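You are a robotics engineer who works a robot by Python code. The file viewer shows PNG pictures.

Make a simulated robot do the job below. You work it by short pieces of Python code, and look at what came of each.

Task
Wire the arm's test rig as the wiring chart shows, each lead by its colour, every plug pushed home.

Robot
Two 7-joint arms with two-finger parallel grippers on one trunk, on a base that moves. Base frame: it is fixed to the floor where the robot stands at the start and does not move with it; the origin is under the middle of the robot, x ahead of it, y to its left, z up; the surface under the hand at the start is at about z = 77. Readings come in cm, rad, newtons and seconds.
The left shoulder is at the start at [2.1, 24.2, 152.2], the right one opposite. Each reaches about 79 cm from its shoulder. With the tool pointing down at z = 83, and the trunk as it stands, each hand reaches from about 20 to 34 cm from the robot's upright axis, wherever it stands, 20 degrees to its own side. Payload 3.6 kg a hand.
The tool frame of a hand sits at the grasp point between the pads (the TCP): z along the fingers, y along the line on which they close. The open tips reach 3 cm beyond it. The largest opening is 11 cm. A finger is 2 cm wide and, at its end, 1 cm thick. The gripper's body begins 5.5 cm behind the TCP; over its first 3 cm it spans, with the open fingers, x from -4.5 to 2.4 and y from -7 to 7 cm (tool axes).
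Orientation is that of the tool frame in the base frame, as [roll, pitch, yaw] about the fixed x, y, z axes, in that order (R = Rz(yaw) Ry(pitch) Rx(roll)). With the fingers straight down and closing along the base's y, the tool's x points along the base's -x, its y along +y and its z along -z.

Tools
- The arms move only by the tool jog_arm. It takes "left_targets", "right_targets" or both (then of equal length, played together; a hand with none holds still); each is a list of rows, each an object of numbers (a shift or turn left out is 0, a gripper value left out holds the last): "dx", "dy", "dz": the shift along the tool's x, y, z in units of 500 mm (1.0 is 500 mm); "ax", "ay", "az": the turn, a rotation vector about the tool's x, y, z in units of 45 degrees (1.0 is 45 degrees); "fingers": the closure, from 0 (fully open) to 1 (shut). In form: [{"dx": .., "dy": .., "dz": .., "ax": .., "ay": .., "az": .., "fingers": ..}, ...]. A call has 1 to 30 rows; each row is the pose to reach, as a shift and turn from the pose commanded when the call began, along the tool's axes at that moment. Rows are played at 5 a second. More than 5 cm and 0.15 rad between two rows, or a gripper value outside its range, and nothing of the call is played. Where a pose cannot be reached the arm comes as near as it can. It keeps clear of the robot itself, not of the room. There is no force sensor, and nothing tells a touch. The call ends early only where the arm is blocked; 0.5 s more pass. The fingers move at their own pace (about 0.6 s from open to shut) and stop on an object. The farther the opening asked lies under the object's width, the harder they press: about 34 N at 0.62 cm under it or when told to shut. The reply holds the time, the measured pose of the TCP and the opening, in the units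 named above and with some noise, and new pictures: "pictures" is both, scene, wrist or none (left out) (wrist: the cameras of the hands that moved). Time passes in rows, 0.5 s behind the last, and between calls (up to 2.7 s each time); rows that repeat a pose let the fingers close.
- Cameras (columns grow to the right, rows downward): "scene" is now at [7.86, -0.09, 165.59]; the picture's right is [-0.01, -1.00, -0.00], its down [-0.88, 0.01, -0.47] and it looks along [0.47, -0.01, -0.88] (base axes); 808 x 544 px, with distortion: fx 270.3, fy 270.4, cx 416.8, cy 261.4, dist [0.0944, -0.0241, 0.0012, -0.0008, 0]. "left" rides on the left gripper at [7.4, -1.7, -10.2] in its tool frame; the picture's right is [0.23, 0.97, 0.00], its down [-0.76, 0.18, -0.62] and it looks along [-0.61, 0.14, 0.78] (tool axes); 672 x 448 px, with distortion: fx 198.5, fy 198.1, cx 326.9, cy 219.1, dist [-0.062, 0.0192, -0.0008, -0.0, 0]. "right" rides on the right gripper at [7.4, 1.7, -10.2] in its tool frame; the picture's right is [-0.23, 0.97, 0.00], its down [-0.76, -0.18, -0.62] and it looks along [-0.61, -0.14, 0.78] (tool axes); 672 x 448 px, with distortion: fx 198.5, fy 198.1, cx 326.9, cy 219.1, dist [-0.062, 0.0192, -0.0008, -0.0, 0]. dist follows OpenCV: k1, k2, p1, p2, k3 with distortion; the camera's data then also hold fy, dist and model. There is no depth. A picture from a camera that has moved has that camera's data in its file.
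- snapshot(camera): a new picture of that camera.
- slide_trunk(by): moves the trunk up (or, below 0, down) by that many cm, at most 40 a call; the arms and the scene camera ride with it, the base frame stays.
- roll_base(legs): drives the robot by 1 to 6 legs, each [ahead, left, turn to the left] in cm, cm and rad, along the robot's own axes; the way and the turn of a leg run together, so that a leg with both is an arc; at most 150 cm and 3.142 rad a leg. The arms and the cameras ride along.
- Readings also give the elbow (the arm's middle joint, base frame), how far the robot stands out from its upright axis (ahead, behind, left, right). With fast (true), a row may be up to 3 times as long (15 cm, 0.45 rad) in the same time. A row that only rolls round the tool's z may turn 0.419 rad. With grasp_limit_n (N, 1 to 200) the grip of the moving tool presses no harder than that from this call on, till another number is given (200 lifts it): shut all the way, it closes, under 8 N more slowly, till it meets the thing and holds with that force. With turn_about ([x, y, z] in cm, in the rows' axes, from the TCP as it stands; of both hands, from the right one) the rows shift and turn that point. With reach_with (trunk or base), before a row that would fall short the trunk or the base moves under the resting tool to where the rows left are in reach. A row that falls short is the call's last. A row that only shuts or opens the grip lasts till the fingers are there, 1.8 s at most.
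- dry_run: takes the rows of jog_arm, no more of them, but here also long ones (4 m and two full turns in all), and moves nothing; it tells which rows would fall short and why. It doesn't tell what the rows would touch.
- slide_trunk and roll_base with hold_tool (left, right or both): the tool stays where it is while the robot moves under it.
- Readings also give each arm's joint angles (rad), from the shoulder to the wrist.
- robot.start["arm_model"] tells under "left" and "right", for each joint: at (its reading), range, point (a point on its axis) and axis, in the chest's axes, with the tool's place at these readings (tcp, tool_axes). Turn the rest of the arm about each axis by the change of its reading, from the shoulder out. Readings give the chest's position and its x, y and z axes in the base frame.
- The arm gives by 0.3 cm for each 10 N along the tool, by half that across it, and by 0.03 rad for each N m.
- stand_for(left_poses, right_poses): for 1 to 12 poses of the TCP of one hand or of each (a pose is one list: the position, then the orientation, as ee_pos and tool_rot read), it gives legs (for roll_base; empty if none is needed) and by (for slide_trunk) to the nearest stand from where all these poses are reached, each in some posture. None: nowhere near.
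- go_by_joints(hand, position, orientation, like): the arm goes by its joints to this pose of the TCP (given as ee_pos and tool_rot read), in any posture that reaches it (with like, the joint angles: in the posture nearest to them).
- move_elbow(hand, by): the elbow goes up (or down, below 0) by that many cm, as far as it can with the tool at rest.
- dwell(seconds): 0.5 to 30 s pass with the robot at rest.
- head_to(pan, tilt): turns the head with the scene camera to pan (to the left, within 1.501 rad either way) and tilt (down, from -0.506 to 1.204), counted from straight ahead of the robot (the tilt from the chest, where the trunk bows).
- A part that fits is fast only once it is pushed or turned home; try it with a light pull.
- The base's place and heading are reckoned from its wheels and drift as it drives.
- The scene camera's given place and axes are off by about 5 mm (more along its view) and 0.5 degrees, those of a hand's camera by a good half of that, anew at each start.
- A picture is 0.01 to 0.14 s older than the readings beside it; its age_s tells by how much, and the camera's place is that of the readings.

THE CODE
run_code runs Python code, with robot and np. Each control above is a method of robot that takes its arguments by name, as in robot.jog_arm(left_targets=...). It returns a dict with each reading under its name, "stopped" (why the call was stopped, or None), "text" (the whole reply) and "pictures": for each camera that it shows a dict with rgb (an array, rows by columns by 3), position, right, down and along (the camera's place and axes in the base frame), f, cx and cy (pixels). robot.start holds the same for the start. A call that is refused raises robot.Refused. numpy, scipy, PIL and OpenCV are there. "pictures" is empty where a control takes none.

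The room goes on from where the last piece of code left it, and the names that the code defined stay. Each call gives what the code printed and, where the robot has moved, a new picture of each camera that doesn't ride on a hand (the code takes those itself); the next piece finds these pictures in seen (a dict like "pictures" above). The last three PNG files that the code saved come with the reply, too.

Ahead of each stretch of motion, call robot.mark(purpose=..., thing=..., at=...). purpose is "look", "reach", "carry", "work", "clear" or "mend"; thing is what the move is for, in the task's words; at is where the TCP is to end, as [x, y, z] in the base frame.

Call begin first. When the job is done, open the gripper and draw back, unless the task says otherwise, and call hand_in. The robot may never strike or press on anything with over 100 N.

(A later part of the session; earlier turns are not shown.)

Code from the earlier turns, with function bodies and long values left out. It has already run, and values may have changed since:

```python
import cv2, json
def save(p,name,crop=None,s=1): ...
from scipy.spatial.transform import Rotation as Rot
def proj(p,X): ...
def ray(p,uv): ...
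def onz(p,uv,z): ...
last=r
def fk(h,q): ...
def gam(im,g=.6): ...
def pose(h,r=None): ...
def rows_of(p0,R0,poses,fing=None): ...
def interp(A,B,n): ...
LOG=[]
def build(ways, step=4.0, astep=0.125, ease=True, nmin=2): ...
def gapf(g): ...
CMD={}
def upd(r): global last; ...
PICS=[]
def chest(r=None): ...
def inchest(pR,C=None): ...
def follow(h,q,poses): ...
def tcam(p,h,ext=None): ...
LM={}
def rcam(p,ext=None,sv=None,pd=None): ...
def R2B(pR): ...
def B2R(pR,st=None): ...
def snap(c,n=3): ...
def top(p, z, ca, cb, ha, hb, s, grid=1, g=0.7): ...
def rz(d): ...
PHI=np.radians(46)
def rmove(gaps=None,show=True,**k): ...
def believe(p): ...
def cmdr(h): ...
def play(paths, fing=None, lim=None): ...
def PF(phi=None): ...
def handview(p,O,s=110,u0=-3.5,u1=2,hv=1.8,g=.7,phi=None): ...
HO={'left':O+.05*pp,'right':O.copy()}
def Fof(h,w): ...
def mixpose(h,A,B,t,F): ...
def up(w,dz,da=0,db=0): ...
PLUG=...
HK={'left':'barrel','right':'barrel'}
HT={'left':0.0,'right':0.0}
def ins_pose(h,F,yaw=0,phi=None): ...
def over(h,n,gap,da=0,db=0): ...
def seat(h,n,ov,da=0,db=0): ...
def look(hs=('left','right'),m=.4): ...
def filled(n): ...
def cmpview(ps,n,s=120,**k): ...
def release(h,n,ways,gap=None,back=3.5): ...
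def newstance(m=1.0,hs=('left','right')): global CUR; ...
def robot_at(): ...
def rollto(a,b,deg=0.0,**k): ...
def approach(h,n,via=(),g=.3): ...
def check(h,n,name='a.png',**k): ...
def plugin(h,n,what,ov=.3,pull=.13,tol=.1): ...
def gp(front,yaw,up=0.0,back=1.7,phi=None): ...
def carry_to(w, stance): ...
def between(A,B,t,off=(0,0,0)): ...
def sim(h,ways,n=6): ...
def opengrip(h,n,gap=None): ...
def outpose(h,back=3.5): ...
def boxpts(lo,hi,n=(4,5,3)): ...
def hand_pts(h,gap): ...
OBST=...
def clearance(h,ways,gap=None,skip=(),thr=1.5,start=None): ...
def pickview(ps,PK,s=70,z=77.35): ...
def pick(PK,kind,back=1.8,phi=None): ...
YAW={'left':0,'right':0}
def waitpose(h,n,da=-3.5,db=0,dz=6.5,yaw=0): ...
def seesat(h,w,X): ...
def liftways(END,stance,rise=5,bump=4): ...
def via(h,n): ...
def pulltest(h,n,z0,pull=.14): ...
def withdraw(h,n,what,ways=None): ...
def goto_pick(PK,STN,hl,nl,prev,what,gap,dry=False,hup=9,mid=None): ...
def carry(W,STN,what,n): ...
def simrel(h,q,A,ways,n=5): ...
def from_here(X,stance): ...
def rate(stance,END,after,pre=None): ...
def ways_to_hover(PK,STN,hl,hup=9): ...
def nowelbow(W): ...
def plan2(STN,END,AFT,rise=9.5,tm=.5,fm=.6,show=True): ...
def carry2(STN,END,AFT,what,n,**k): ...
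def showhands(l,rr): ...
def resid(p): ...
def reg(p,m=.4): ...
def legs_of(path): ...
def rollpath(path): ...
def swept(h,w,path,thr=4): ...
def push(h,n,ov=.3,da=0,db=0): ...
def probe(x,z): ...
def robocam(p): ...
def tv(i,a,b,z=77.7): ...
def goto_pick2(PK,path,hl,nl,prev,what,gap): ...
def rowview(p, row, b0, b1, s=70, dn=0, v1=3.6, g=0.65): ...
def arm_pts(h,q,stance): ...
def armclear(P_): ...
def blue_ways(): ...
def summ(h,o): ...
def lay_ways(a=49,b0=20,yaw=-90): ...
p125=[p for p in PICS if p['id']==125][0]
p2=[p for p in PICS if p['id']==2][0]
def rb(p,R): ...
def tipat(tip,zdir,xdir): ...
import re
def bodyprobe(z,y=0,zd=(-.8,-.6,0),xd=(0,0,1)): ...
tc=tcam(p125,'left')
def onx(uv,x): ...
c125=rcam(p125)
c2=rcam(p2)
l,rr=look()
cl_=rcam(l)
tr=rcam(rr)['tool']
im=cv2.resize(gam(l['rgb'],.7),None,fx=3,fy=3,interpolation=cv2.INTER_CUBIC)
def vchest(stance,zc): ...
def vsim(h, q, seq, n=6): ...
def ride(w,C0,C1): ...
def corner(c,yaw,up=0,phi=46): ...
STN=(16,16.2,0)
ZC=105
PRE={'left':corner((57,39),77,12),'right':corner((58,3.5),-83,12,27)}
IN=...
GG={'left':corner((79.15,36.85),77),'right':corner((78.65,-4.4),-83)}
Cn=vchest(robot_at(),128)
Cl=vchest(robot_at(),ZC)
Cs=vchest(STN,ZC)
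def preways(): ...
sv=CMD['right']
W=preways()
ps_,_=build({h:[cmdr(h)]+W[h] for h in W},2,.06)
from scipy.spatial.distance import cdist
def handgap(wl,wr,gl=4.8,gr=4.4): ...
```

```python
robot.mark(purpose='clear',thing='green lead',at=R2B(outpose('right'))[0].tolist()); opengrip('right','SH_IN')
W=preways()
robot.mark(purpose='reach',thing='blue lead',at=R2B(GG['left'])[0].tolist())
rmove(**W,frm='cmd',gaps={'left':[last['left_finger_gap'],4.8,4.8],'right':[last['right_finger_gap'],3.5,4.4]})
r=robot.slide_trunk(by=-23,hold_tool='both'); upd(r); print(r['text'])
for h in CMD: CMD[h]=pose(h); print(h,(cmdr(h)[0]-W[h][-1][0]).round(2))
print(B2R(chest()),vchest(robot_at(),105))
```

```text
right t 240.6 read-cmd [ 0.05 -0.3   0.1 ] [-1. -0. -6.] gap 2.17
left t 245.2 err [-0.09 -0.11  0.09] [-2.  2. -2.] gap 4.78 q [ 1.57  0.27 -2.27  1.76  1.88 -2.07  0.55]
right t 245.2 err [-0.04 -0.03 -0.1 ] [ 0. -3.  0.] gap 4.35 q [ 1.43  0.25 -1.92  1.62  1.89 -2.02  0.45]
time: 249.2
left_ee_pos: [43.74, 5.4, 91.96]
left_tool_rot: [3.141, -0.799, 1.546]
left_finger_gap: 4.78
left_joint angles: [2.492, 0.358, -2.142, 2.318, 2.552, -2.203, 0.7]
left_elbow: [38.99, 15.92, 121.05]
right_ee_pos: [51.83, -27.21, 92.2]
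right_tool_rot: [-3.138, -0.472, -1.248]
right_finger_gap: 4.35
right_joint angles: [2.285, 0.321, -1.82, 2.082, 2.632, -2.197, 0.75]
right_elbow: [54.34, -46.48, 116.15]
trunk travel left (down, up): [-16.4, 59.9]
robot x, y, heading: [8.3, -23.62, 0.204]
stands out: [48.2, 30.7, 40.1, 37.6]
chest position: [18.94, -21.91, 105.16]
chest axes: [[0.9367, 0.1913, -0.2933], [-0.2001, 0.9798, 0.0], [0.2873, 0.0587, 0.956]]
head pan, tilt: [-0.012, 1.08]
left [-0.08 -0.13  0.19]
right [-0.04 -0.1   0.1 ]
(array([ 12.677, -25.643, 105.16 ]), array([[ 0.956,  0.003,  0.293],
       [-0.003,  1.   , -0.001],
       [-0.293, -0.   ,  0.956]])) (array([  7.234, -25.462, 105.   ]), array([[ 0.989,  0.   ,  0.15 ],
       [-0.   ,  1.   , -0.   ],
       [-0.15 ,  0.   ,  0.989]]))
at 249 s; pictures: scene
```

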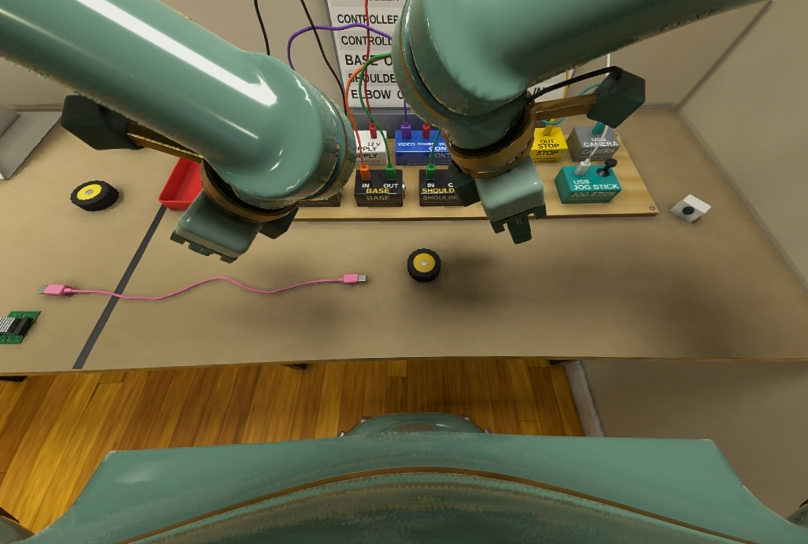

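```python
x0,y0,th=last['robot x, y, heading']; Qb=Rot.from_euler('z',th).as_matrix(); A=pose('left')
def bodyprobe2(z,y,zd,xd):
    xs=np.arange(26,12.6,-.5)
    ws=[tipat((38,16,85),(0,0,-1),(0,1,0)),tipat((30,y+4,z),zd,xd)]+[tipat((x,y,z),zd,xd) for x in xs]
    t=robot.dry_run(left_targets=rows_of(*A,ws))['text']; m=re.search(r'\(row (\d+): ([^;]*); short by ([\d.]+)',t)
    if not m: return t[:100]
    k=int(m.group(1)); w=ws[k-1]; R=Qb.T@w[1]; tip=Qb.T@(w[0]-[x0,y0,0]); f=hand_pts('left',4.8)['fing']@R.T+tip
    return k,m.group(2),round(float(f[:,0].min())+float(m.group(3)),1),f[f[:,0].argmin()].round(1)
for z in(82,79,76,73,70):
    print(z,bodyprobe2(z,0,(-.75,-.4,-.5),(-.5,0,1)),bodyprobe2(z,0,(-.75,-.2,-.6),(0,0,-1)))
def schest(stance):
    c,Q=B2R(chest()); return from_here(c,stance),rz(stance[2]-robot_at()[2])@Q
for a_ in(9,10,11,12):
    S_=(a_,16.2,0); Cs=schest(S_)
    for h in('left','right'):
        st_=ride(cmdr(h),B2R(chest()),Cs)
        o2=vsim(h,np.array(last[h+'_joint angles']),[(Cs,w) for w in [st_]+IN[h]+[GG[h]]])
        print(a_,h,summ(h,o2),'elbow',o2[0][2][1].round(0),o2[-1][2][1].round(0),{k:min(armclear(t[2]).get(k,9) for t in o2) for k in('wallB','blackarch','roverchart')})
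```

```text
82 (12, "the arm would meet the robot's body", 20.0, array([19.7,  3.1, 82.2])) (12, "the arm would meet the robot's body", 20.3, array([20. ,  3.1, 82.8]))
79 (17, "the arm would meet the robot's body", 17.7, array([17.2,  3.1, 79.2])) (17, "the arm would meet the robot's body", 18.2, array([17.5,  3.1, 79.8]))
76 (20, "the arm would meet the robot's body", 16.1, array([15.7,  3.1, 76.2])) (20, "the arm would meet the robot's body", 16.4, array([16. ,  3.1, 76.8]))
73 (22, "the arm would meet the robot's body", 15.2, array([14.7,  3.1, 73.2])) (24, "the arm would meet the robot's body", 14.8, array([14. ,  3.1, 73.8]))
70 (24, "the arm would meet the robot's body", 14.0, array([13.7,  3.1, 70.2])) (29, "the arm would meet the robot's body", 12.3, array([11.5,  3.1, 70.8]))
9 left mar 0.30(j4) q4 0.74 q6 -2.40..-2.10 err 0.000 end [ 1.76  0.03 -1.86  0.74  1.73 -2.1  -0.32] elbow [ 48.  49. 120.] [ 53.  38. 100.] {'wallB': 3.5, 'blackarch': 9, 'roverchart': 3.6}
9 right mar 0.26(j5) q4 0.50 q6 -2.44..-2.16 err 0.000 end [ 1.71 -0.09 -1.76  0.5   1.69 -2.16 -0.32] elbow [ 50. -16. 115.] [52. -3. 99.] {'wallB': 2.4, 'blackarch': 2.2, 'roverchart': 9}
10 left mar 0.30(j4) q4 0.84 q6 -2.39..-2.15 err 0.000 end [ 1.77  0.07 -1.87  0.84  1.77 -2.15 -0.24] elbow [ 49.  49. 120.] [ 54.  39. 101.] {'wallB': 3.5, 'blackarch': 9, 'roverchart': 2.9}
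10 right mar 0.26(j5) q4 0.66 q6 -2.44..-2.24 err 0.000 end [ 1.72 -0.02 -1.76  0.66  1.75 -2.24 -0.2 ] elbow [ 51. -16. 115.] [53. -5. 99.] {'wallB': 2.4, 'blackarch': 1.3, 'roverchart': 9}
11 left mar 0.29(j4) q4 0.93 q6 -2.39..-2.18 err 0.000 end [ 1.79  0.11 -1.88  0.93  1.81 -2.18 -0.17] elbow [ 50.  49. 120.] [ 55.  40. 101.] {'wallB': 3.5, 'blackarch': 9, 'roverchart': 2.2}
11 right mar 0.26(j5) q4 0.78 q6 -2.44..-2.24 err 0.000 end [ 1.73  0.03 -1.76  0.78  1.81 -2.3  -0.1 ] elbow [ 52. -16. 115.] [ 54.  -7. 100.] {'wallB': 2.4, 'blackarch': 0.5, 'roverchart': 9}
12 left mar 0.29(j4) q4 1.01 q6 -2.38..-2.21 err 0.000 end [ 1.8   0.13 -1.9   1.01  1.85 -2.21 -0.1 ] elbow [ 50.  49. 120.] [ 56.  41. 102.] {'wallB': 3.5, 'blackarch': 9, 'roverchart': 1.4}
12 right mar 0.26(j5) q4 0.88 q6 -2.46..-2.24 err 0.000 end [ 1.74  0.07 -1.78  0.88  1.87 -2.35 -0.01] elbow [ 53. -16. 115.] [ 56.  -8. 100.] {'wallB': 2.4, 'blackarch': -0.1, 'roverchart': 9}
at 249 s; pictures: scene
```

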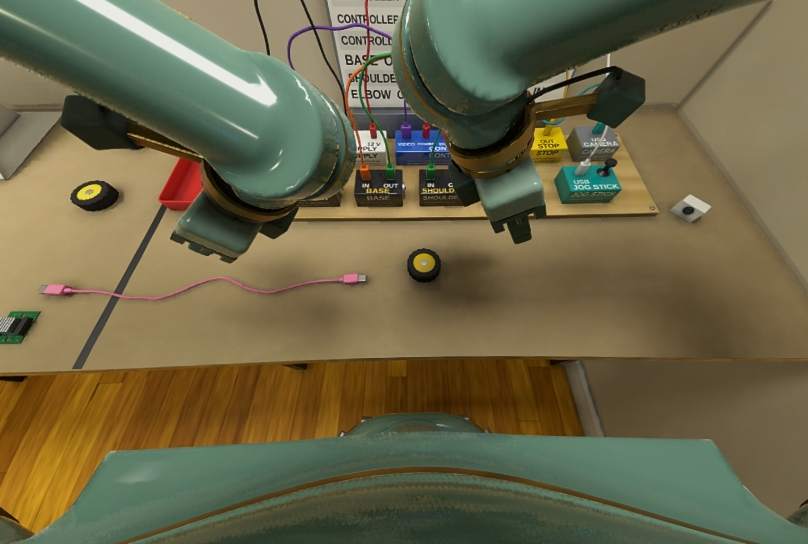

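```python
STN=(10,16.2,0)
print(swept('left',cmdr('left'),[STN],6),swept('right',cmdr('right'),[STN],6))
rollpath([STN]); l,rr=newstance(m=1.3)
print(last['text'])
save(np.hstack([gam(l['rgb'],.7),gam(rr['rgb'],.7)]),'a.png')
save(np.hstack([top(l,77.4,78,36,8,8,42),top(rr,77.4,78,-4,8,8,42)]),'b.png')
```

```text
{} {}
roll t 251.6 None [10.3  15.95 -0.48]
few landmarks 143 0
143 left n 0 rms 0.00 PD [0. 0. 0.]
144 right n 10 rms 0.13 PD [-0.04  0.05  0.05]
stance 17 [-0.018  1.72   0.034] robot [10.66 16.32 -0.32]
time: 251.6
left_ee_pos: [43.36, 47.86, 91.86]
left_tool_rot: [-3.141, -0.797, 1.543]
left_finger_gap: 4.78
left_joint angles: [2.491, 0.358, -2.143, 2.318, 2.55, -2.201, 0.702]
left_elbow: [38.56, 58.18, 121.03]
right_ee_pos: [51.26, 15.19, 92.28]
right_tool_rot: [-3.14, -0.475, -1.251]
right_finger_gap: 4.35
right_joint angles: [2.285, 0.319, -1.822, 2.08, 2.634, -2.197, 0.749]
right_elbow: [53.92, -4.18, 116.29]
trunk travel left (down, up): [-16.6, 59.7]
robot x, y, heading: [8.17, 18.33, 0.196]
stands out: [48.3, 30.4, 40.3, 37.5]
chest position: [18.33, 20.64, 105.3]
chest axes: [[0.9374, 0.1873, -0.2937], [-0.1963, 0.9805, -0.0013], [0.2877, 0.0588, 0.9559]]
head pan, tilt: [-0.012, 1.079]
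at 252 s; pictures: scene, a.png, b.png
```

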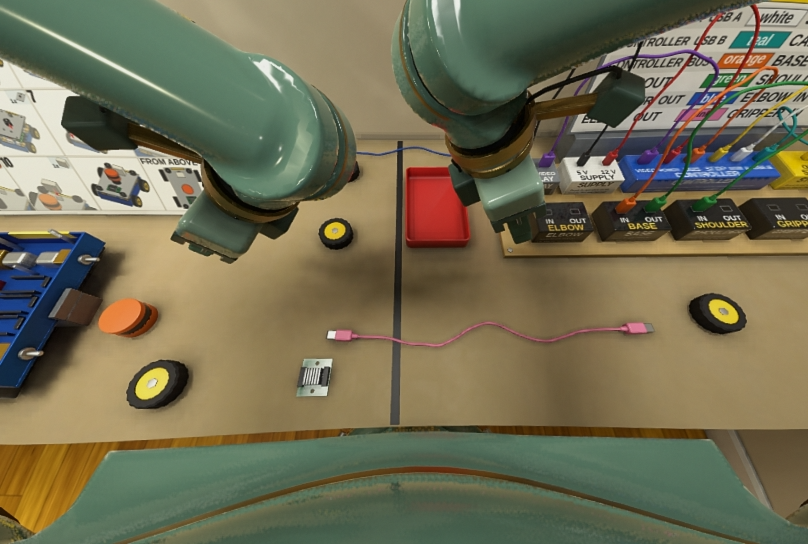

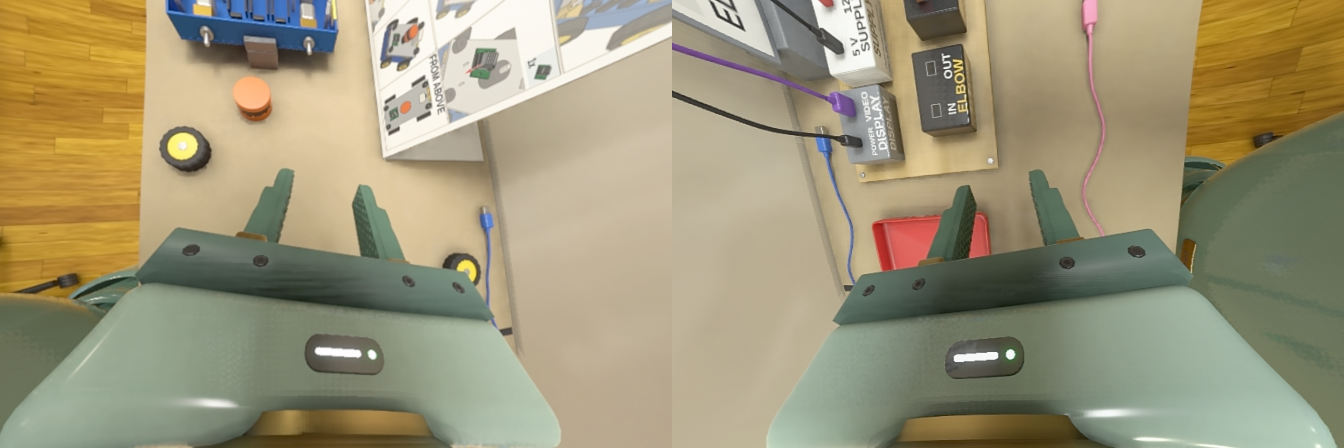

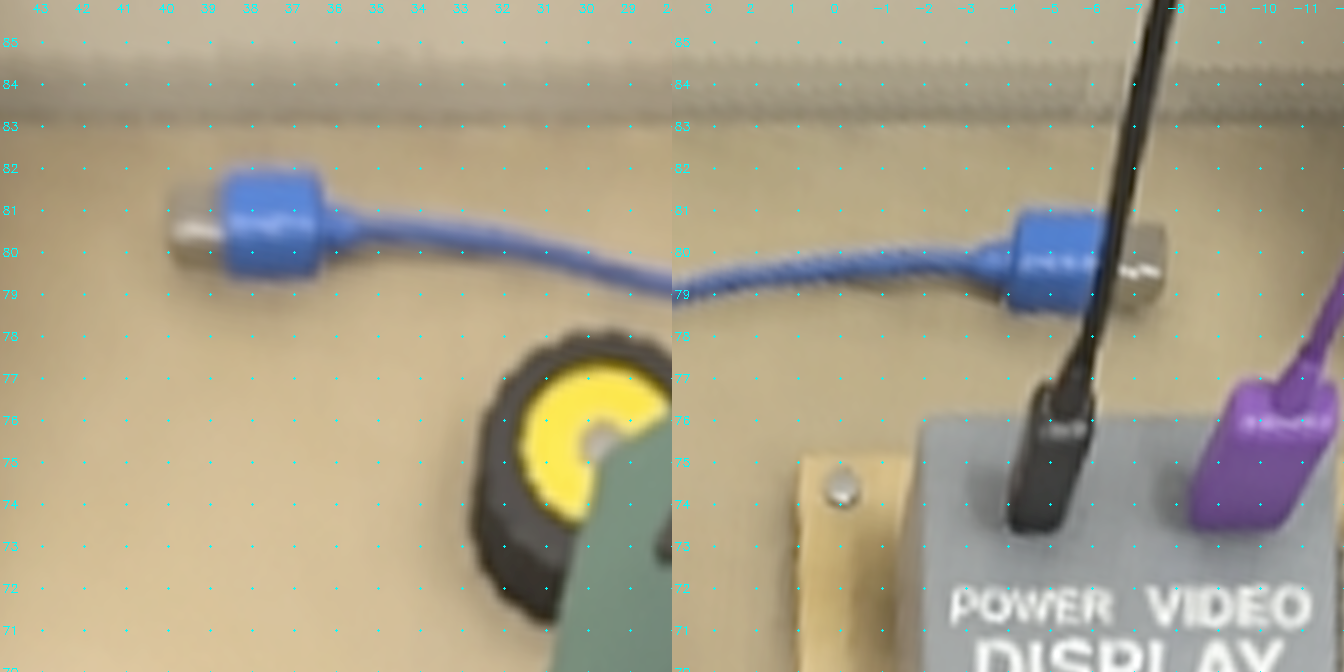

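```python
IN={'left':[corner((68,38.5),77,11),corner((76.8,37.6),77,8),corner((78.9,36.85),77,4.2)],'right':[corner((70,3.0),-83,11,27),corner((77.4,1.3),-83,8,32),corner((78.4,-4.4),-83,4.2)]}
for h in IN: print(h,clearance(h,IN[h],thr=3))
ps_,_=build({h:[cmdr(h)]+IN[h] for h in IN},2,.06)
print([round(float(np.linalg.norm((a[0]-19*a[1][:,2])-(b[0]-19*b[1][:,2]))),1) for a,b in zip(ps_['left'],ps_['right'])])
Cs=B2R(chest())
for h in IN:
    o2=vsim(h,np.array(last[h+'_joint angles']),[(Cs,w) for w in [cmdr(h)]+IN[h]]); print(h,summ(h,o2),{k:min(armclear(t[2]).get(k,9) for t in o2) for k in('wallB','blackarch','roverchart')}); print(np.array([t[2][1] for t in o2[::2]]).round(0).tolist())
rmove(**IN,frm='cmd',dry=True,step=3.2)
```

```text
left {'fing:wallB': 1.68, 'body:wallB': 0.98}
right {'fing:back': 2.97, 'fing:wallB': 2.22, 'fing:blackarch': 2.72, 'body:wallB': 0.99, 'body:blackarch': 1.67, 'body:DPOWcable': 2.85, 'cam:blackarch': 1.71}
[12.8, 12.9, 12.9, 13.0, 13.0, 13.1, 13.1, 13.1, 13.1, 13.1, 13.0, 12.7, 12.4, 12.0, 11.5, 11.2, 11.2, 11.3, 11.5, 11.5]
left mar 0.29(j4) q4 0.94 q6 -2.39..-2.24 err 0.000 end [ 1.86  0.1  -1.87  0.94  1.9  -2.26 -0.15] {'wallB': 3.7, 'blackarch': 9, 'roverchart': 2.7}
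[[49.0, 50.0, 120.0], [50.0, 49.0, 118.0], [51.0, 49.0, 115.0], [53.0, 47.0, 113.0], [53.0, 46.0, 111.0], [54.0, 45.0, 108.0], [54.0, 43.0, 107.0], [54.0, 42.0, 105.0], [54.0, 41.0, 104.0]]
right mar 0.26(j5) q4 0.83 q6 -2.43..-2.24 err 0.000 end [ 1.8   0.07 -1.74  0.83  1.9  -2.4  -0.06] {'wallB': 2.6, 'blackarch': 1.0, 'roverchart': 9}
[[51.0, -15.0, 116.0], [52.0, -15.0, 113.0], [53.0, -13.0, 111.0], [54.0, -12.0, 109.0], [54.0, -10.0, 107.0], [54.0, -8.0, 106.0], [54.0, -7.0, 105.0], [54.0, -7.0, 104.0], [54.0, -7.0, 103.0]]
left q [ 1.86  0.1  -1.87  0.94  1.9  -2.26 -0.15] margin 0.29 q6max -2.24 err 0.000 elbow b 41..50 z>104
right q [ 1.8   0.07 -1.74  0.83  1.9  -2.4  -0.06] margin 0.26 q6max -2.24 err 0.000 elbow b -15..-7 z>102
DRY 13 every row is in reach
at 252 s; pictures: scene
```

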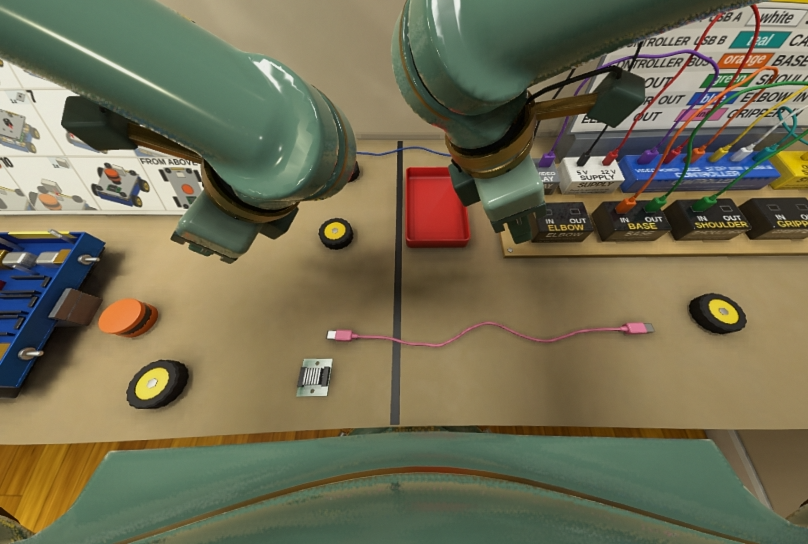

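```python
seen_=set()
for r_ in LOG:
    x,y,th=r_['robot x, y, heading']; f=np.array([np.cos(th),np.sin(th),0]); o=np.array([x,y,0]); c,Q=chest(r_); row=[]
    if r_['chest position'][2]>130: continue
    ok_=False
    for h in('left','right'):
        p,R=pose(h,r_); pts=fk(h,np.array(r_[h+'_joint angles']))[2]@Q.T+c
        hp=hand_pts(h,r_[h+'_finger_gap']); hd=(np.vstack(list(hp.values()))@R.T+p-o)@f
        row+=[(pts[3]-o)@f,(pts[5]-o)@f,hd.max()]; ok_=abs(R[:,2]@f)<.2
    if ok_: print(r_['time'],r_['stands out'][0],np.round(row,1),'q6',r_['left_joint angles'][5],r_['right_joint angles'][5])
```

```text
5.8 49.5 [15.9 42.5 49.3 17.7 44.4 51.2] q6 -2.861 2.852
8.9 49.6 [34.5 39.9 47.1 17.7 44.4 51.3] q6 -2.124 2.852
18.4 47.3 [34.3 39.8 47.1 34.5 39.8 47.2] q6 -2.122 -2.126
21.0 47.3 [34.6 40.  47.3 34.6 40.  47.2] q6 -2.122 -2.126
22.5 46.7 [32.7 39.5 46.3 32.8 39.3 45.7] q6 -2.005 -2.014
23.9 46.4 [31.9 39.1 46.  32.  39.3 45.5] q6 -1.974 -1.984
46.5 43.2 [35.  36.7 42.1 34.7 35.8 41.1] q6 -2.08 -2.178
48.9 43.2 [35.  36.8 42.1 34.8 35.9 41.3] q6 -2.079 -2.178
51.0 42.5 [32.  36.6 41.9 32.  36.1 41.3] q6 -2.035 -2.056
73.9 45.2 [34.5 37.8 43.2 34.5 38.8 44. ] q6 -2.168 -2.187
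76.5 45.2 [34.8 38.1 43.5 34.7 39.1 44.4] q6 -2.168 -2.187
79.0 45.6 [32.  37.7 43.1 31.9 39.5 44.7] q6 -2.037 -2.051
101.5 44.5 [35.  37.7 43.1 34.7 38.6 43.7] q6 -2.11 -2.189
103.3 44.5 [35.1 37.8 43.1 34.5 38.6 43.9] q6 -2.11 -2.19
105.5 43.7 [32.6 37.7 43.1 31.9 38.  43.5] q6 -1.986 -2.053
181.2 45.1 [35.1 39.3 44.5 34.4 39.1 44.3] q6 -2.142 -2.241
184.3 45.0 [34.9 39.1 44.6 34.4 39.  44.3] q6 -2.14 -2.241
186.5 45.0 [32.2 39.2 44.5 31.5 39.2 44.5] q6 -2.011 -2.082
214.4 45.4 [35.2 39.6 44.9 34.4 37.2 43.9] q6 -2.08 -2.232
218.2 45.4 [35.  39.2 44.5 33.9 36.8 43.5] q6 -2.08 -2.232
220.2 45.1 [32.  39.1 44.4 31.2 37.2 43.5] q6 -2.011 -2.079
245.2 47.4 [35.3 37.4 45.2 34.7 40.7 47.1] q6 -2.066 -2.025
249.2 48.2 [38.  37.6 45.2 40.7 40.9 47.1] q6 -2.203 -2.197
251.6 48.3 [37.6 37.2 44.9 40.5 40.6 46.9] q6 -2.201 -2.197
at 252 s; pictures: none, as the robot has not moved
```

```python
IN={'left':[corner((68,38.5),77,11),corner((76.6,37.6),77,8),corner((78.5,36.85),77,4.2)],'right':[corner((70,3.2),-82,11,27),corner((77.2,1.5),-82,8,32),corner((78.0,-4.2),-82,4.2)]}
for h in IN: print(h,clearance(h,IN[h],thr=3))
robot.mark(purpose='reach',thing='blue lead',at=R2B(GG['left'])[0].tolist())
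rmove(**IN,frm='cmd',step=3.0)
print(last['stands out'],robot_at())
l,rr=look()
save(np.hstack([gam(l['rgb'],.7),gam(rr['rgb'],.7)]),'a.png')
save(np.hstack([top(l,77.35,81,37.5,5,4.8,70),top(rr,77.35,81,-5,5,4.8,70)]),'b.png')
print(rcam(l)['position'],rcam(rr)['position'])
```

```text
left {'fing:wallB': 2.08, 'body:wallB': 1.38}
right {'fing:back': 2.56, 'fing:wallB': 2.65, 'fing:blackarch': 2.43, 'fing:DPOW': 2.93, 'body:wallB': 1.46, 'body:blackarch': 1.47, 'body:DPOWcable': 2.59, 'cam:blackarch': 1.86}
left t 255.3 err [ 0.  -0.2  0.1] [-4.  1. -1.] gap 4.78 q [ 1.87  0.11 -1.88  0.97  1.92 -2.26 -0.13]
right t 255.3 err [ 0.06 -0.14 -0.22] [ 6.  3. -2.] gap 4.35 q [ 1.79  0.08 -1.74  0.88  1.9  -2.4  -0.05]
[72.7, 30.4, 32.4, 31.1] [10.56 16.55 -0.2 ]
few landmarks 145 0
145 left n 0 rms 0.00 seen-cmd [ 0.  -0.2  0.1] [-4.  2. -1.] PD [0. 0. 0.]
146 right n 4 rms 0.22 seen-cmd [-0.02 -0.03 -0.17] [ 6.  0. -3.] PD [-0.08  0.11  0.05]
[76.14  33.479 96.533] [75.926 -0.976 96.287]
at 255 s; pictures: scene, a.png, b.png
```

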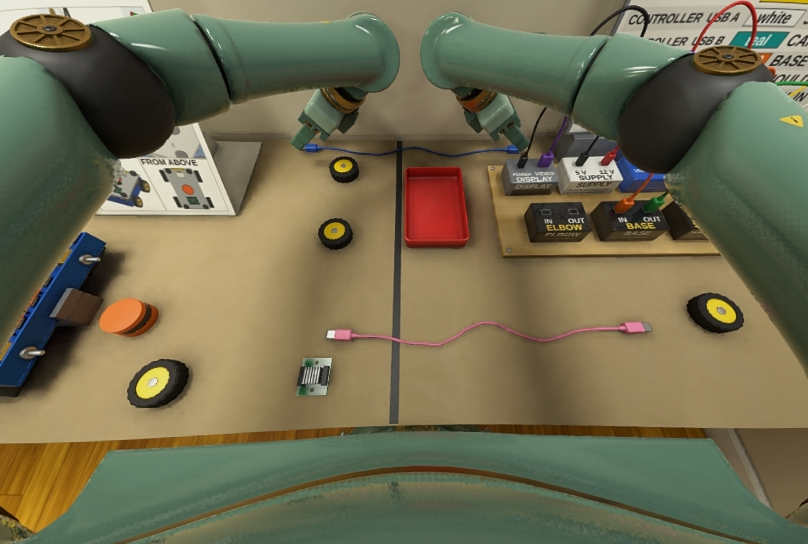

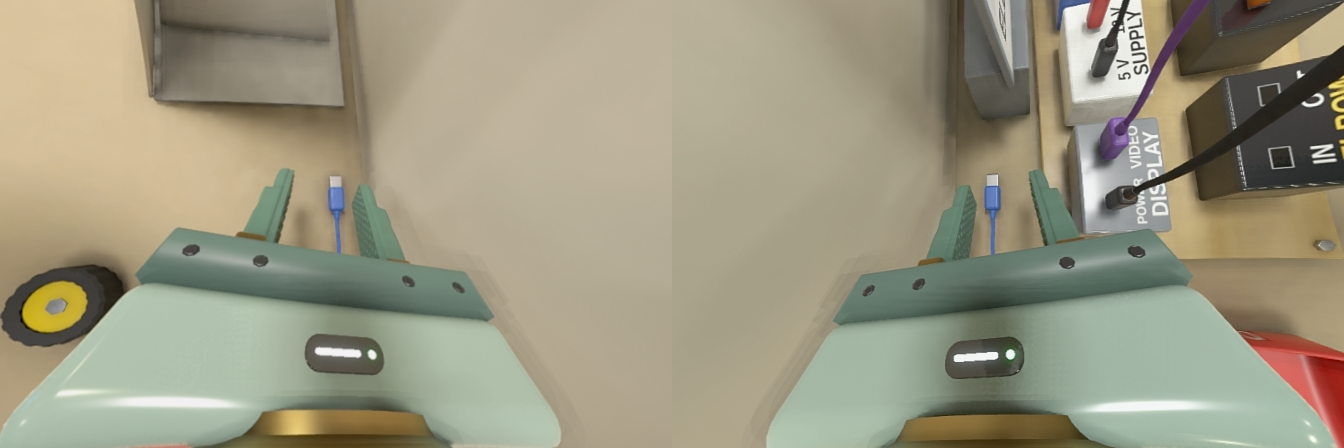

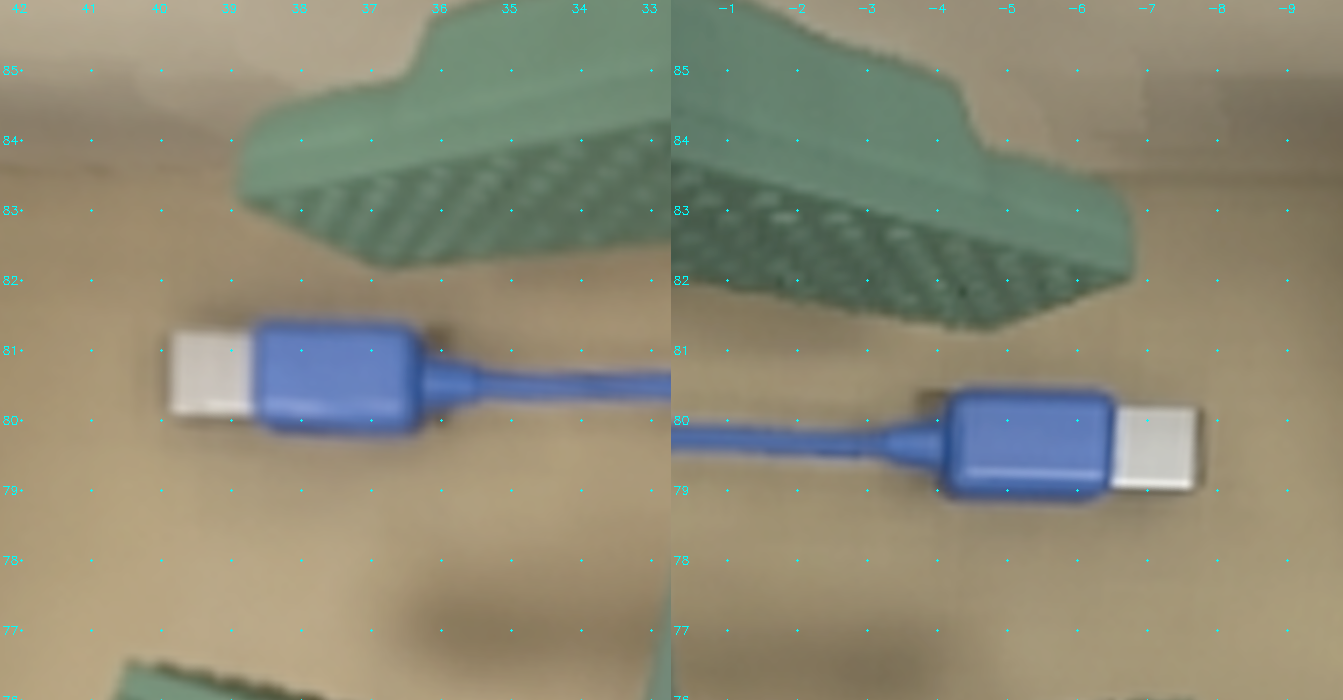

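```python
believe(l);believe(rr)
OBST['wallB']=((84.5,-200,0),(99,200,250))
GG={'left':corner((79.15,36.87),77),'right':corner((78.6,-4.57),-82)}
for h in GG: print(h,clearance(h,[up(GG[h],2.6),GG[h]],gap=5.2 if h=='left' else 4.4,skip=['table'],thr=2))
ways={h:[cmdr(h),up(GG[h],2.6),up(GG[h],.5)] for h in GG}
ps_,u=build(ways,1.6,.1); n=len(u)
paths={h:ps_[h]+[up(GG[h],.15),GG[h],GG[h],GG[h]] for h in GG}
print(robot.dry_run(**{h+'_targets':rows_of(*CMD[h],[R2B(w) for w in paths[h]]) for h in GG})['text'],n)
fg={'left':[gapf(5.2)]*(n+3)+[1.0],'right':[None]*(n+3)+[1.0]}
play(paths,fg); print(last['stands out'])
p_,n_=PF(PHI)
for h in GG: HK[h]='bus'; HT[h]=0.0; HO[h]=np.array([-1,0,3])+1.85*p_+(PLUG['bus']['t']/2-.2)*n_+[0,.04 if h=='left' else -.04,0]
l,rr=look(); save(np.hstack([handview(p,HO[p['cam']],s=100,phi=PHI) for p in(l,rr)]),'a.png')
save(np.hstack([gam(l['rgb'],.7),gam(rr['rgb'],.7)]),'b.png')
```

```text
left {'fing:wh2': 1.64, 'fing:wallB': 1.53, 'body:wh2': 0.83, 'body:wallB': 1.03}
right {'fing:board': 0.78, 'body:tray': 2.0, 'body:wallB': 1.17, 'body:blackarch': 1.52}
every row is in reach 4
left t 257.6 read-cmd [-0.02 -0.    0.1 ] [11. -1. -0.] gap 1.41
right t 257.6 read-cmd [ 0.13 -0.18  0.19] [-5.  0.  0.] gap 1.39
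[73.3, 30.4, 30.9, 30.2]
few landmarks 147 0
147 left n 0 rms 0.00 seen-cmd [-0.02 -0.    0.1 ] [11. -1. -0.] PD [0. 0. 0.]
few landmarks 148 0
148 right n 0 rms 0.00 seen-cmd [ 0.05 -0.07  0.24] [-6. -1. -1.] PD [-0.08  0.11  0.05]
at 258 s; pictures: scene, a.png, b.png
```

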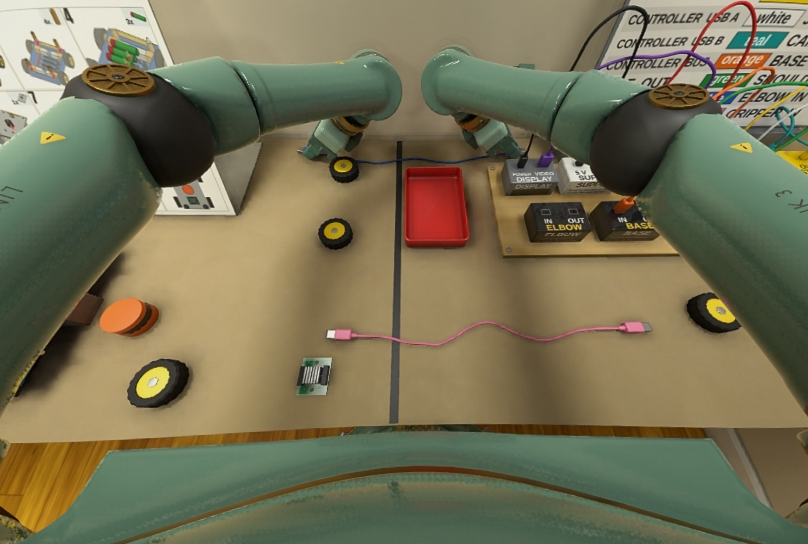

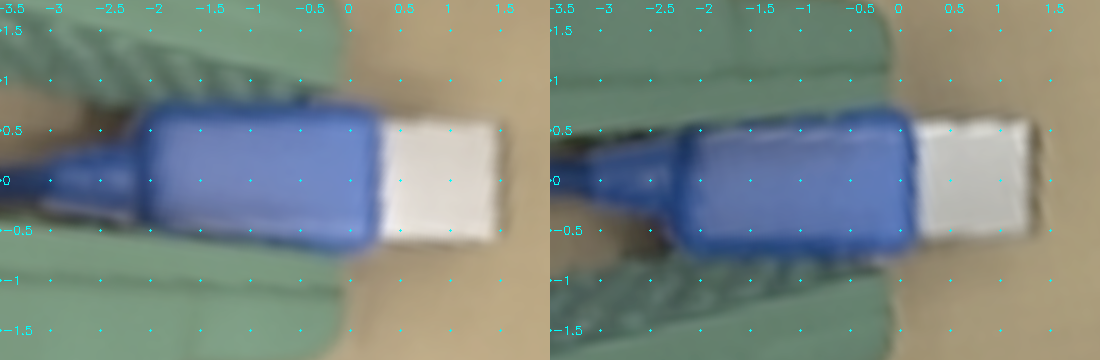

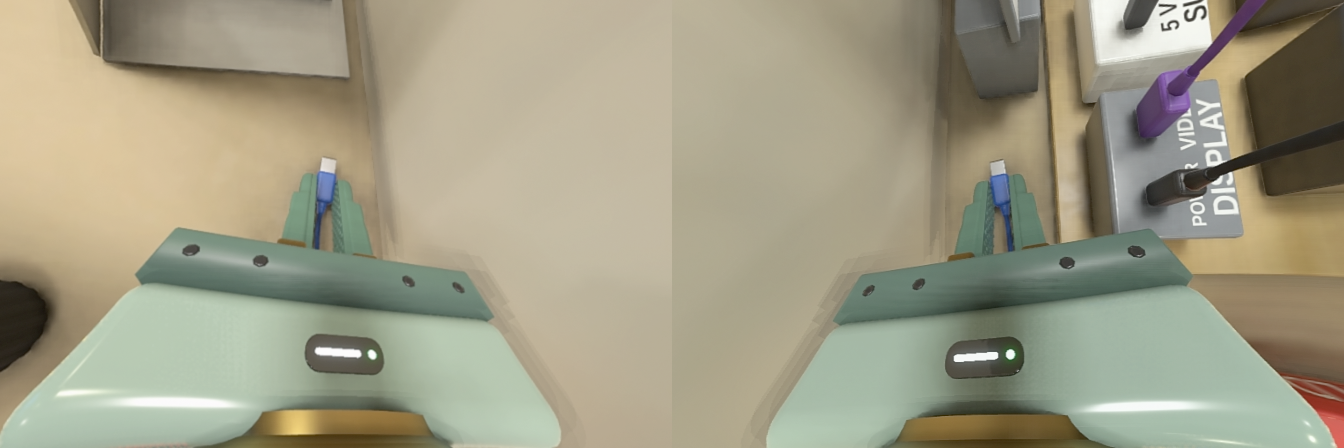

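```python
HO['left']=HO['left']+.08*p_; HO['right']=HO['right']-.09*p_
print([onz(rcam(PICS[-4]),uv,77).round(1) for uv in[(155,98),(343,105)]],PICS[-4]['id'])
OUT={'left':[corner((78.7,36.9),77,4),corner((78,38),78,9,40),corner((76.5,39.5),80,13.5,34)],'right':[corner((78.3,-4.3),-82,4),corner((77.9,-0.8),-82,9,37),corner((76.5,2.6),-82,13.5,29)]}
for h in OUT: print(h,clearance(h,OUT[h],skip=['table'],thr=3))
ps_,_=build({h:[cmdr(h)]+OUT[h] for h in OUT},2,.06)
print([round(float(np.linalg.norm((a[0]-19*a[1][:,2])-(b[0]-19*b[1][:,2]))),1) for a,b in zip(ps_['left'],ps_['right'])])
print([round(float(np.linalg.norm(Fof('left',a)-Fof('right',b))),1) for a,b in zip(ps_['left'],ps_['right'])])
robot.mark(purpose='carry',thing='blue lead',at=R2B(ins_pose('left',LM['EL_IN'],0))[0].tolist())
rmove(**OUT,frm='cmd',step=2.6)
l,rr=look(); save(np.hstack([gam(l['rgb'],.7),gam(rr['rgb'],.7)]),'a.png')
sc=snap('scene'); save(cv2.resize(gam(sc['rgb'],.8)[0:280,220:620],None,fx=3,fy=3,interpolation=cv2.INTER_CUBIC),'b.png')
```

```text
[array([[63.5, 48.2, 77. ]]), array([[82.3, 48.1, 77. ]])] 145
left {'fing:wh2': 2.27, 'body:wh2': 1.79, 'body:wallB': 1.14}
right {'fing:board': 2.33, 'body:tray': 2.79, 'body:wallB': 1.25, 'body:blackarch': 1.53, 'body:DPOW': 2.47, 'body:DPOWcable': 2.72, 'cam:blackarch': 2.43}
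[11.7, 11.6, 11.5, 11.9, 12.7, 13.5, 14.2, 15.1, 15.7, 15.9]
[45.0, 44.9, 44.7, 44.0, 43.3, 42.5, 41.8, 41.2, 40.8, 40.6]
left t 259.6 err [-0.15 -0.12  0.09] [10.  2.  0.] gap 1.4 q [ 2.07  0.32 -1.79  1.18  2.22 -2.39 -0.07]
right t 259.6 err [-0.1  -0.03  0.02] [-8. -1.  5.] gap 1.39 q [ 1.99  0.08 -1.61  0.93  2.27 -2.52  0.05]
few landmarks 149 0
149 left n 0 rms 0.00 seen-cmd [-0.15 -0.12  0.09] [10. -0.  0.] PD [0. 0. 0.]
150 right n 5 rms 0.20 seen-cmd [ 0.01 -0.01  0.13] [-8.  1.  6.] PD [0.1  0.02 0.11]
at 260 s; pictures: scene, a.png, b.png
```

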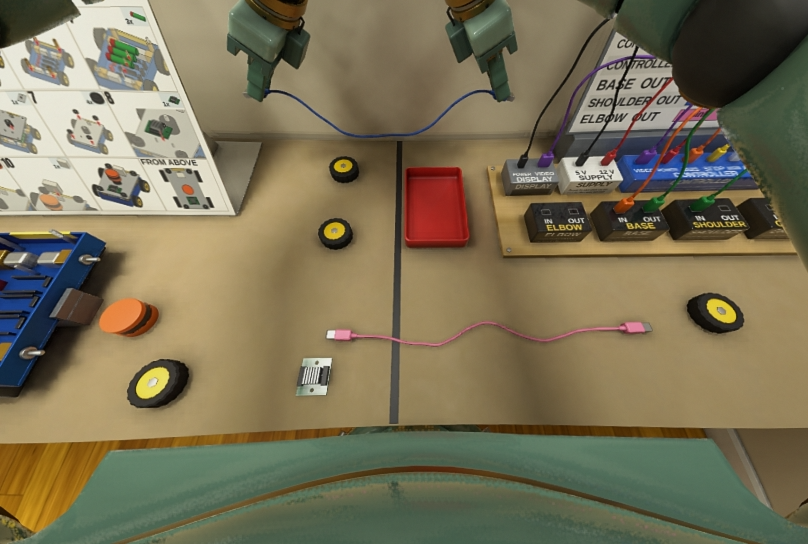

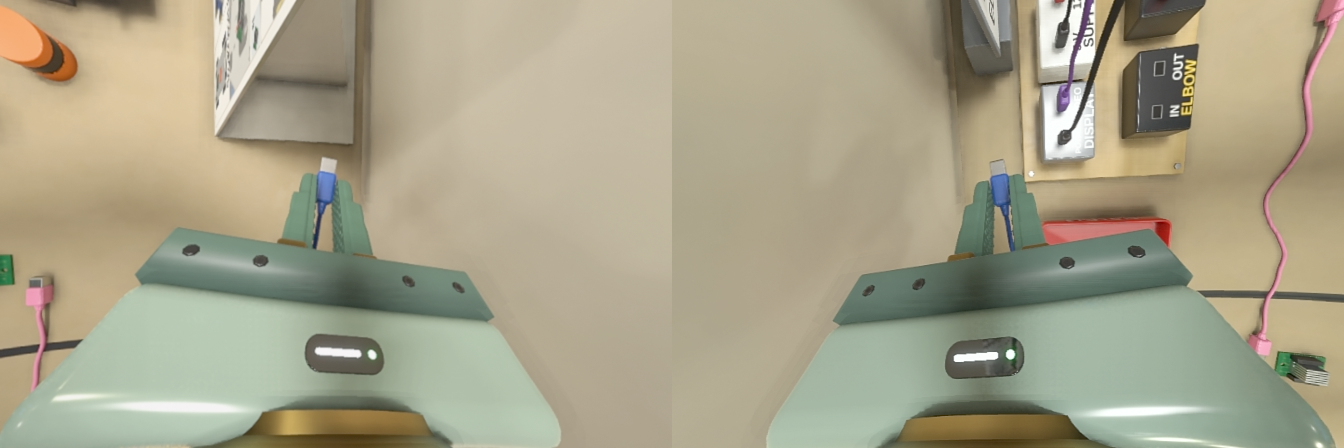

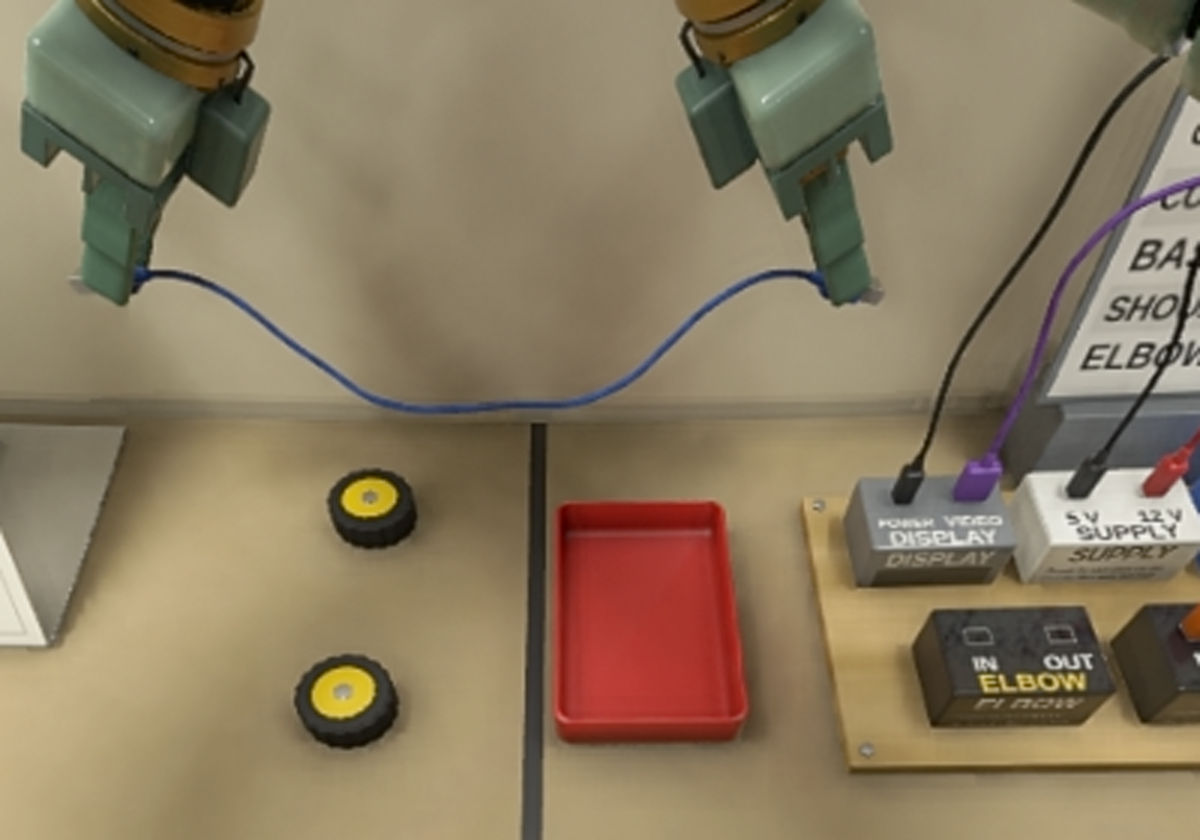

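```python
believe(l);believe(rr); print(YAW)
STN=(2.5,-19.5,0); Cn=B2R(chest()); Ch=vchest(robot_at(),128); Cs=vchest(STN,128)
def tryout(da,dz,tm=.5,yl=0,yr=0,show=True):
    END={'left':waitpose('left','EL_IN',da=da,dz=dz,yaw=yl),'right':waitpose('right','SH_OUT',da=da,dz=dz,yaw=yr)}; W={}
    for h in END:
        g=cmdr(h); E=carry_to(END[h],STN); F0=Fof(h,g); F1=Fof(h,E)
        Fa=F0+[-7,0,.7]; Fb=np.array([min(F1[0]+.5,Fa[0]-3),(F0[1]+F1[1])/2+(1.5 if h=='right' else 0),max(F0[2],F1[2])+1])
        W[h]=[mixpose(h,g,E,.1,Fa),mixpose(h,g,E,tm,Fb),E]
        o1=vsim(h,np.array(last[h+'_joint angles']),[(Cn,w) for w in [g]+W[h]]); o2=vsim(h,o1[-1][0],[(Cn,E),(Ch,E)])
        n='EL_IN' if h=='left' else 'SH_OUT'; o3=vsim(h,o2[-1][0],[(Cs,w) for w in(END[h],over(h,n,1.6),seat(h,n,.5))])
        if show:
            print(h,summ(h,o1),'q4max %.2f'%max(t[0][3] for t in o1),clearance(h,W[h],thr=3),{k:min(armclear(t[2]).get(k,9) for t in o1) for k in('blackarch','roverchart')}); print('    ',summ(h,o2)); print('    ',summ(h,o3),o3[-1][2][1].round(0))
    return END,W
END,W=tryout(-4,9)
END,W=tryout(-2,9)
```

```text
{'left': 0, 'right': 0}
left mar 0.13(j4) q4 1.26 q6 -2.38..-1.66 err 0.000 end [ 2.28  0.7  -1.87  2.39  1.51 -1.72  2.3 ] q4max 2.39 {} {'blackarch': 9, 'roverchart': 1.1}
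     mar 0.13(j4) q4 1.89 q6 -1.70..-1.32 err 0.000 end [ 1.56  0.52 -2.16  1.89  0.76 -1.32  2.3 ]
     mar 0.38(j3) q4 1.46 q6 -1.29..-1.04 err 0.000 end [ 1.36  0.37 -2.19  1.46  0.57 -1.04  2.25] [ 36.  14. 118.]
right mar 0.13(j4) q4 1.02 q6 -2.52..-1.79 err 0.000 end [ 2.14  0.71 -1.74  2.38  1.54 -1.85  2.31] q4max 2.38 {} {'blackarch': 4.8, 'roverchart': 9}
     mar 0.14(j4) q4 1.88 q6 -1.82..-1.37 err 0.000 end [ 1.46  0.55 -2.03  1.88  0.76 -1.37  2.23]
     mar 0.49(j3) q4 1.45 q6 -1.34..-1.07 err 0.000 end [ 1.29  0.39 -2.07  1.45  0.56 -1.07  2.17] [ 35. -54. 116.]
left mar 0.20(j4) q4 1.26 q6 -2.38..-1.64 err 0.000 end [ 2.24  0.7  -1.85  2.32  1.49 -1.69  2.23] q4max 2.32 {} {'blackarch': 9, 'roverchart': 1.1}
     mar 0.20(j4) q4 1.82 q6 -1.66..-1.27 err 0.000 end [ 1.54  0.52 -2.11  1.82  0.77 -1.27  2.22]
     mar 0.42(j3) q4 1.46 q6 -1.24..-1.05 err 0.000 end [ 1.34  0.39 -2.15  1.46  0.56 -1.05  2.22] [ 35.  14. 117.]
right mar 0.20(j4) q4 1.02 q6 -2.52..-1.78 err 0.000 end [ 2.09  0.71 -1.7   2.31  1.51 -1.82  2.23] q4max 2.31 {} {'blackarch': 4.8, 'roverchart': 9}
     mar 0.21(j4) q4 1.80 q6 -1.78..-1.32 err 0.000 end [ 1.44  0.54 -1.98  1.8   0.76 -1.32  2.14]
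     mar 0.54(j3) q4 1.45 q6 -1.30..-1.08 err 0.000 end [ 1.26  0.41 -2.03  1.45  0.55 -1.08  2.13] [ 34. -54. 116.]
at 260 s; pictures: none, as the robot has not moved
```

```python
STN=(0.3,-19.5,0); Cs=vchest(STN,128)
END={'left':waitpose('left','EL_IN',da=-4,dz=8.5),'right':waitpose('right','SH_OUT',da=-4,db=8.5,dz=8.5)}; W={}
for h in END:
    g=cmdr(h); E=carry_to(END[h],STN); F0=Fof(h,g); F1=Fof(h,E)
    Fa=F0+[-6,0.3*(1 if h=='right' else -1),1.2]; Fb=np.array([F1[0]+.7,F0[1]*.55+F1[1]*.45,max(F0[2],F1[2])+2.5])
    W[h]=[mixpose(h,g,E,.12,Fa),mixpose(h,g,E,.52,Fb),E]
    o1=vsim(h,np.array(last[h+'_joint angles']),[(Cn,w) for w in [g]+W[h]]); o2=vsim(h,o1[-1][0],[(Cn,E),(Ch,E)])
    n='EL_IN' if h=='left' else 'SH_OUT'; o3=vsim(h,o2[-1][0],[(Cs,w) for w in(END[h],over(h,n,1.6),seat(h,n,.5))])
    print(h,summ(h,o1),'q4max %.2f'%max(t[0][3] for t in o1),clearance(h,W[h],thr=3),{k:min(armclear(t[2]).get(k,9) for t in o1) for k in('blackarch','roverchart')}); print('    ',summ(h,o2)); print('    ',summ(h,o3),o3[-1][2][1].round(0))
ps_,_=build({h:[cmdr(h)]+W[h] for h in W},3,.1)
print([round(float(np.linalg.norm((a[0]-19*a[1][:,2])-(b[0]-19*b[1][:,2]))),1) for a,b in zip(ps_['left'],ps_['right'])])
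print([round(float(np.linalg.norm(Fof('left',a)-Fof('right',b))),1) for a,b in zip(ps_['left'],ps_['right'])])
print([round(float(handgap(a,b,1.4,1.4)),1) for a,b in zip(ps_['left'],ps_['right'])])
robot.mark(purpose='carry',thing='blue lead',at=R2B(ins_pose('left',LM['EL_IN'],0))[0].tolist())
rmove(**W,frm='cmd')
sc=snap('scene'); save(sc,'a.png')
r=robot.slide_trunk(by=23,hold_tool='both'); upd(r); print(r['text'])
for h in CMD: CMD[h]=pose(h); print(h,(cmdr(h)[0]-W[h][-1][0]).round(2))
```

```text
left mar 0.20(j4) q4 1.25 q6 -2.38..-1.63 err 0.000 end [ 2.22  0.7  -1.86  2.31  1.47 -1.69  2.22] q4max 2.31 {} {'blackarch': 9, 'roverchart': 1.2}
     mar 0.21(j4) q4 1.80 q6 -1.66..-1.25 err 0.000 end [ 1.53  0.51 -2.12  1.8   0.75 -1.25  2.22]
     mar 0.42(j3) q4 1.37 q6 -1.22..-0.97 err 0.000 end [ 1.34  0.35 -2.14  1.37  0.58 -0.97  2.16] [ 33.  13. 117.]
right mar 0.35(j6) q4 1.01 q6 -2.51..-1.77 err 0.000 end [ 2.16  0.39 -1.78  2.15  1.57 -1.82  2.4 ] q4max 2.15 {} {'blackarch': 4.9, 'roverchart': 9}
     mar 0.37(j4) q4 1.64 q6 -1.79..-1.36 err 0.000 end [ 1.5   0.24 -2.08  1.64  0.89 -1.36  2.29]
     mar 0.40(j3) q4 1.35 q6 -1.31..-0.97 err 0.000 end [ 1.35  0.33 -2.17  1.35  0.59 -0.97  2.18] [ 34. -52. 117.]
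[16.4, 17.9, 19.4, 20.8, 21.9, 22.8, 23.5, 23.9, 24.3, 24.6, 24.8, 25.0, 25.1, 25.1, 24.9, 24.5, 24.0, 23.3, 22.5, 21.5, 20.3, 19.3, 18.9]
[40.5, 40.3, 40.0, 39.6, 38.8, 37.9, 36.8, 35.5, 34.2, 32.9, 31.6, 30.5, 29.3, 28.2, 27.0, 25.9, 24.7, 23.6, 22.4, 21.3, 20.1, 19.3, 19.0]
[3.0, 5.0, 7.0, 8.0, 8.8, 9.3, 9.8, 10.1, 10.4, 10.7, 11.0, 11.4, 11.7, 11.9, 11.6, 11.1, 10.7, 10.2, 9.7, 9.2, 8.7, 8.4, 8.3]
left t 264.1 err [ 0.2   0.17 -0.07] [-6. -2. -4.] gap 1.4 q [ 2.21  0.71 -1.85  2.31  1.46 -1.68  2.22]
right t 264.1 err [ 0.14 -0.09 -0.04] [10. -2.  0.] gap 1.39 q [ 2.18  0.39 -1.8   2.16  1.55 -1.79  2.4 ]
time: 268.5
left_ee_pos: [57.45, 42.49, 93.31]
left_tool_rot: [-3.136, 0.767, -2.942]
left_finger_gap: 1.4
left_joint angles: [1.513, 0.51, -2.105, 1.782, 0.744, -1.244, 2.206]
left_elbow: [32.69, 61.31, 122.73]
right_ee_pos: [61.25, 23.9, 93.26]
right_tool_rot: [3.134, 0.77, -2.949]
right_finger_gap: 1.39
right_joint angles: [1.487, 0.251, -2.07, 1.634, 0.873, -1.353, 2.281]
right_elbow: [48.16, -3.42, 121.83]
trunk travel left (down, up): [-39.6, 36.7]
robot x, y, heading: [8.02, 18.53, 0.198]
stands out: [56.1, 30.4, 44.6, 36.4]
chest position: [10.81, 18.98, 128.17]
chest axes: [[0.9777, 0.1959, -0.0758], [-0.1964, 0.9805, 0.0], [0.0743, 0.0149, 0.9971]]
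head pan, tilt: [-0.012, 1.08]
left [ 0.07  0.05 -0.24]
right [ 0.14 -0.03 -0.12]
at 268 s; pictures: scene, a.png
```

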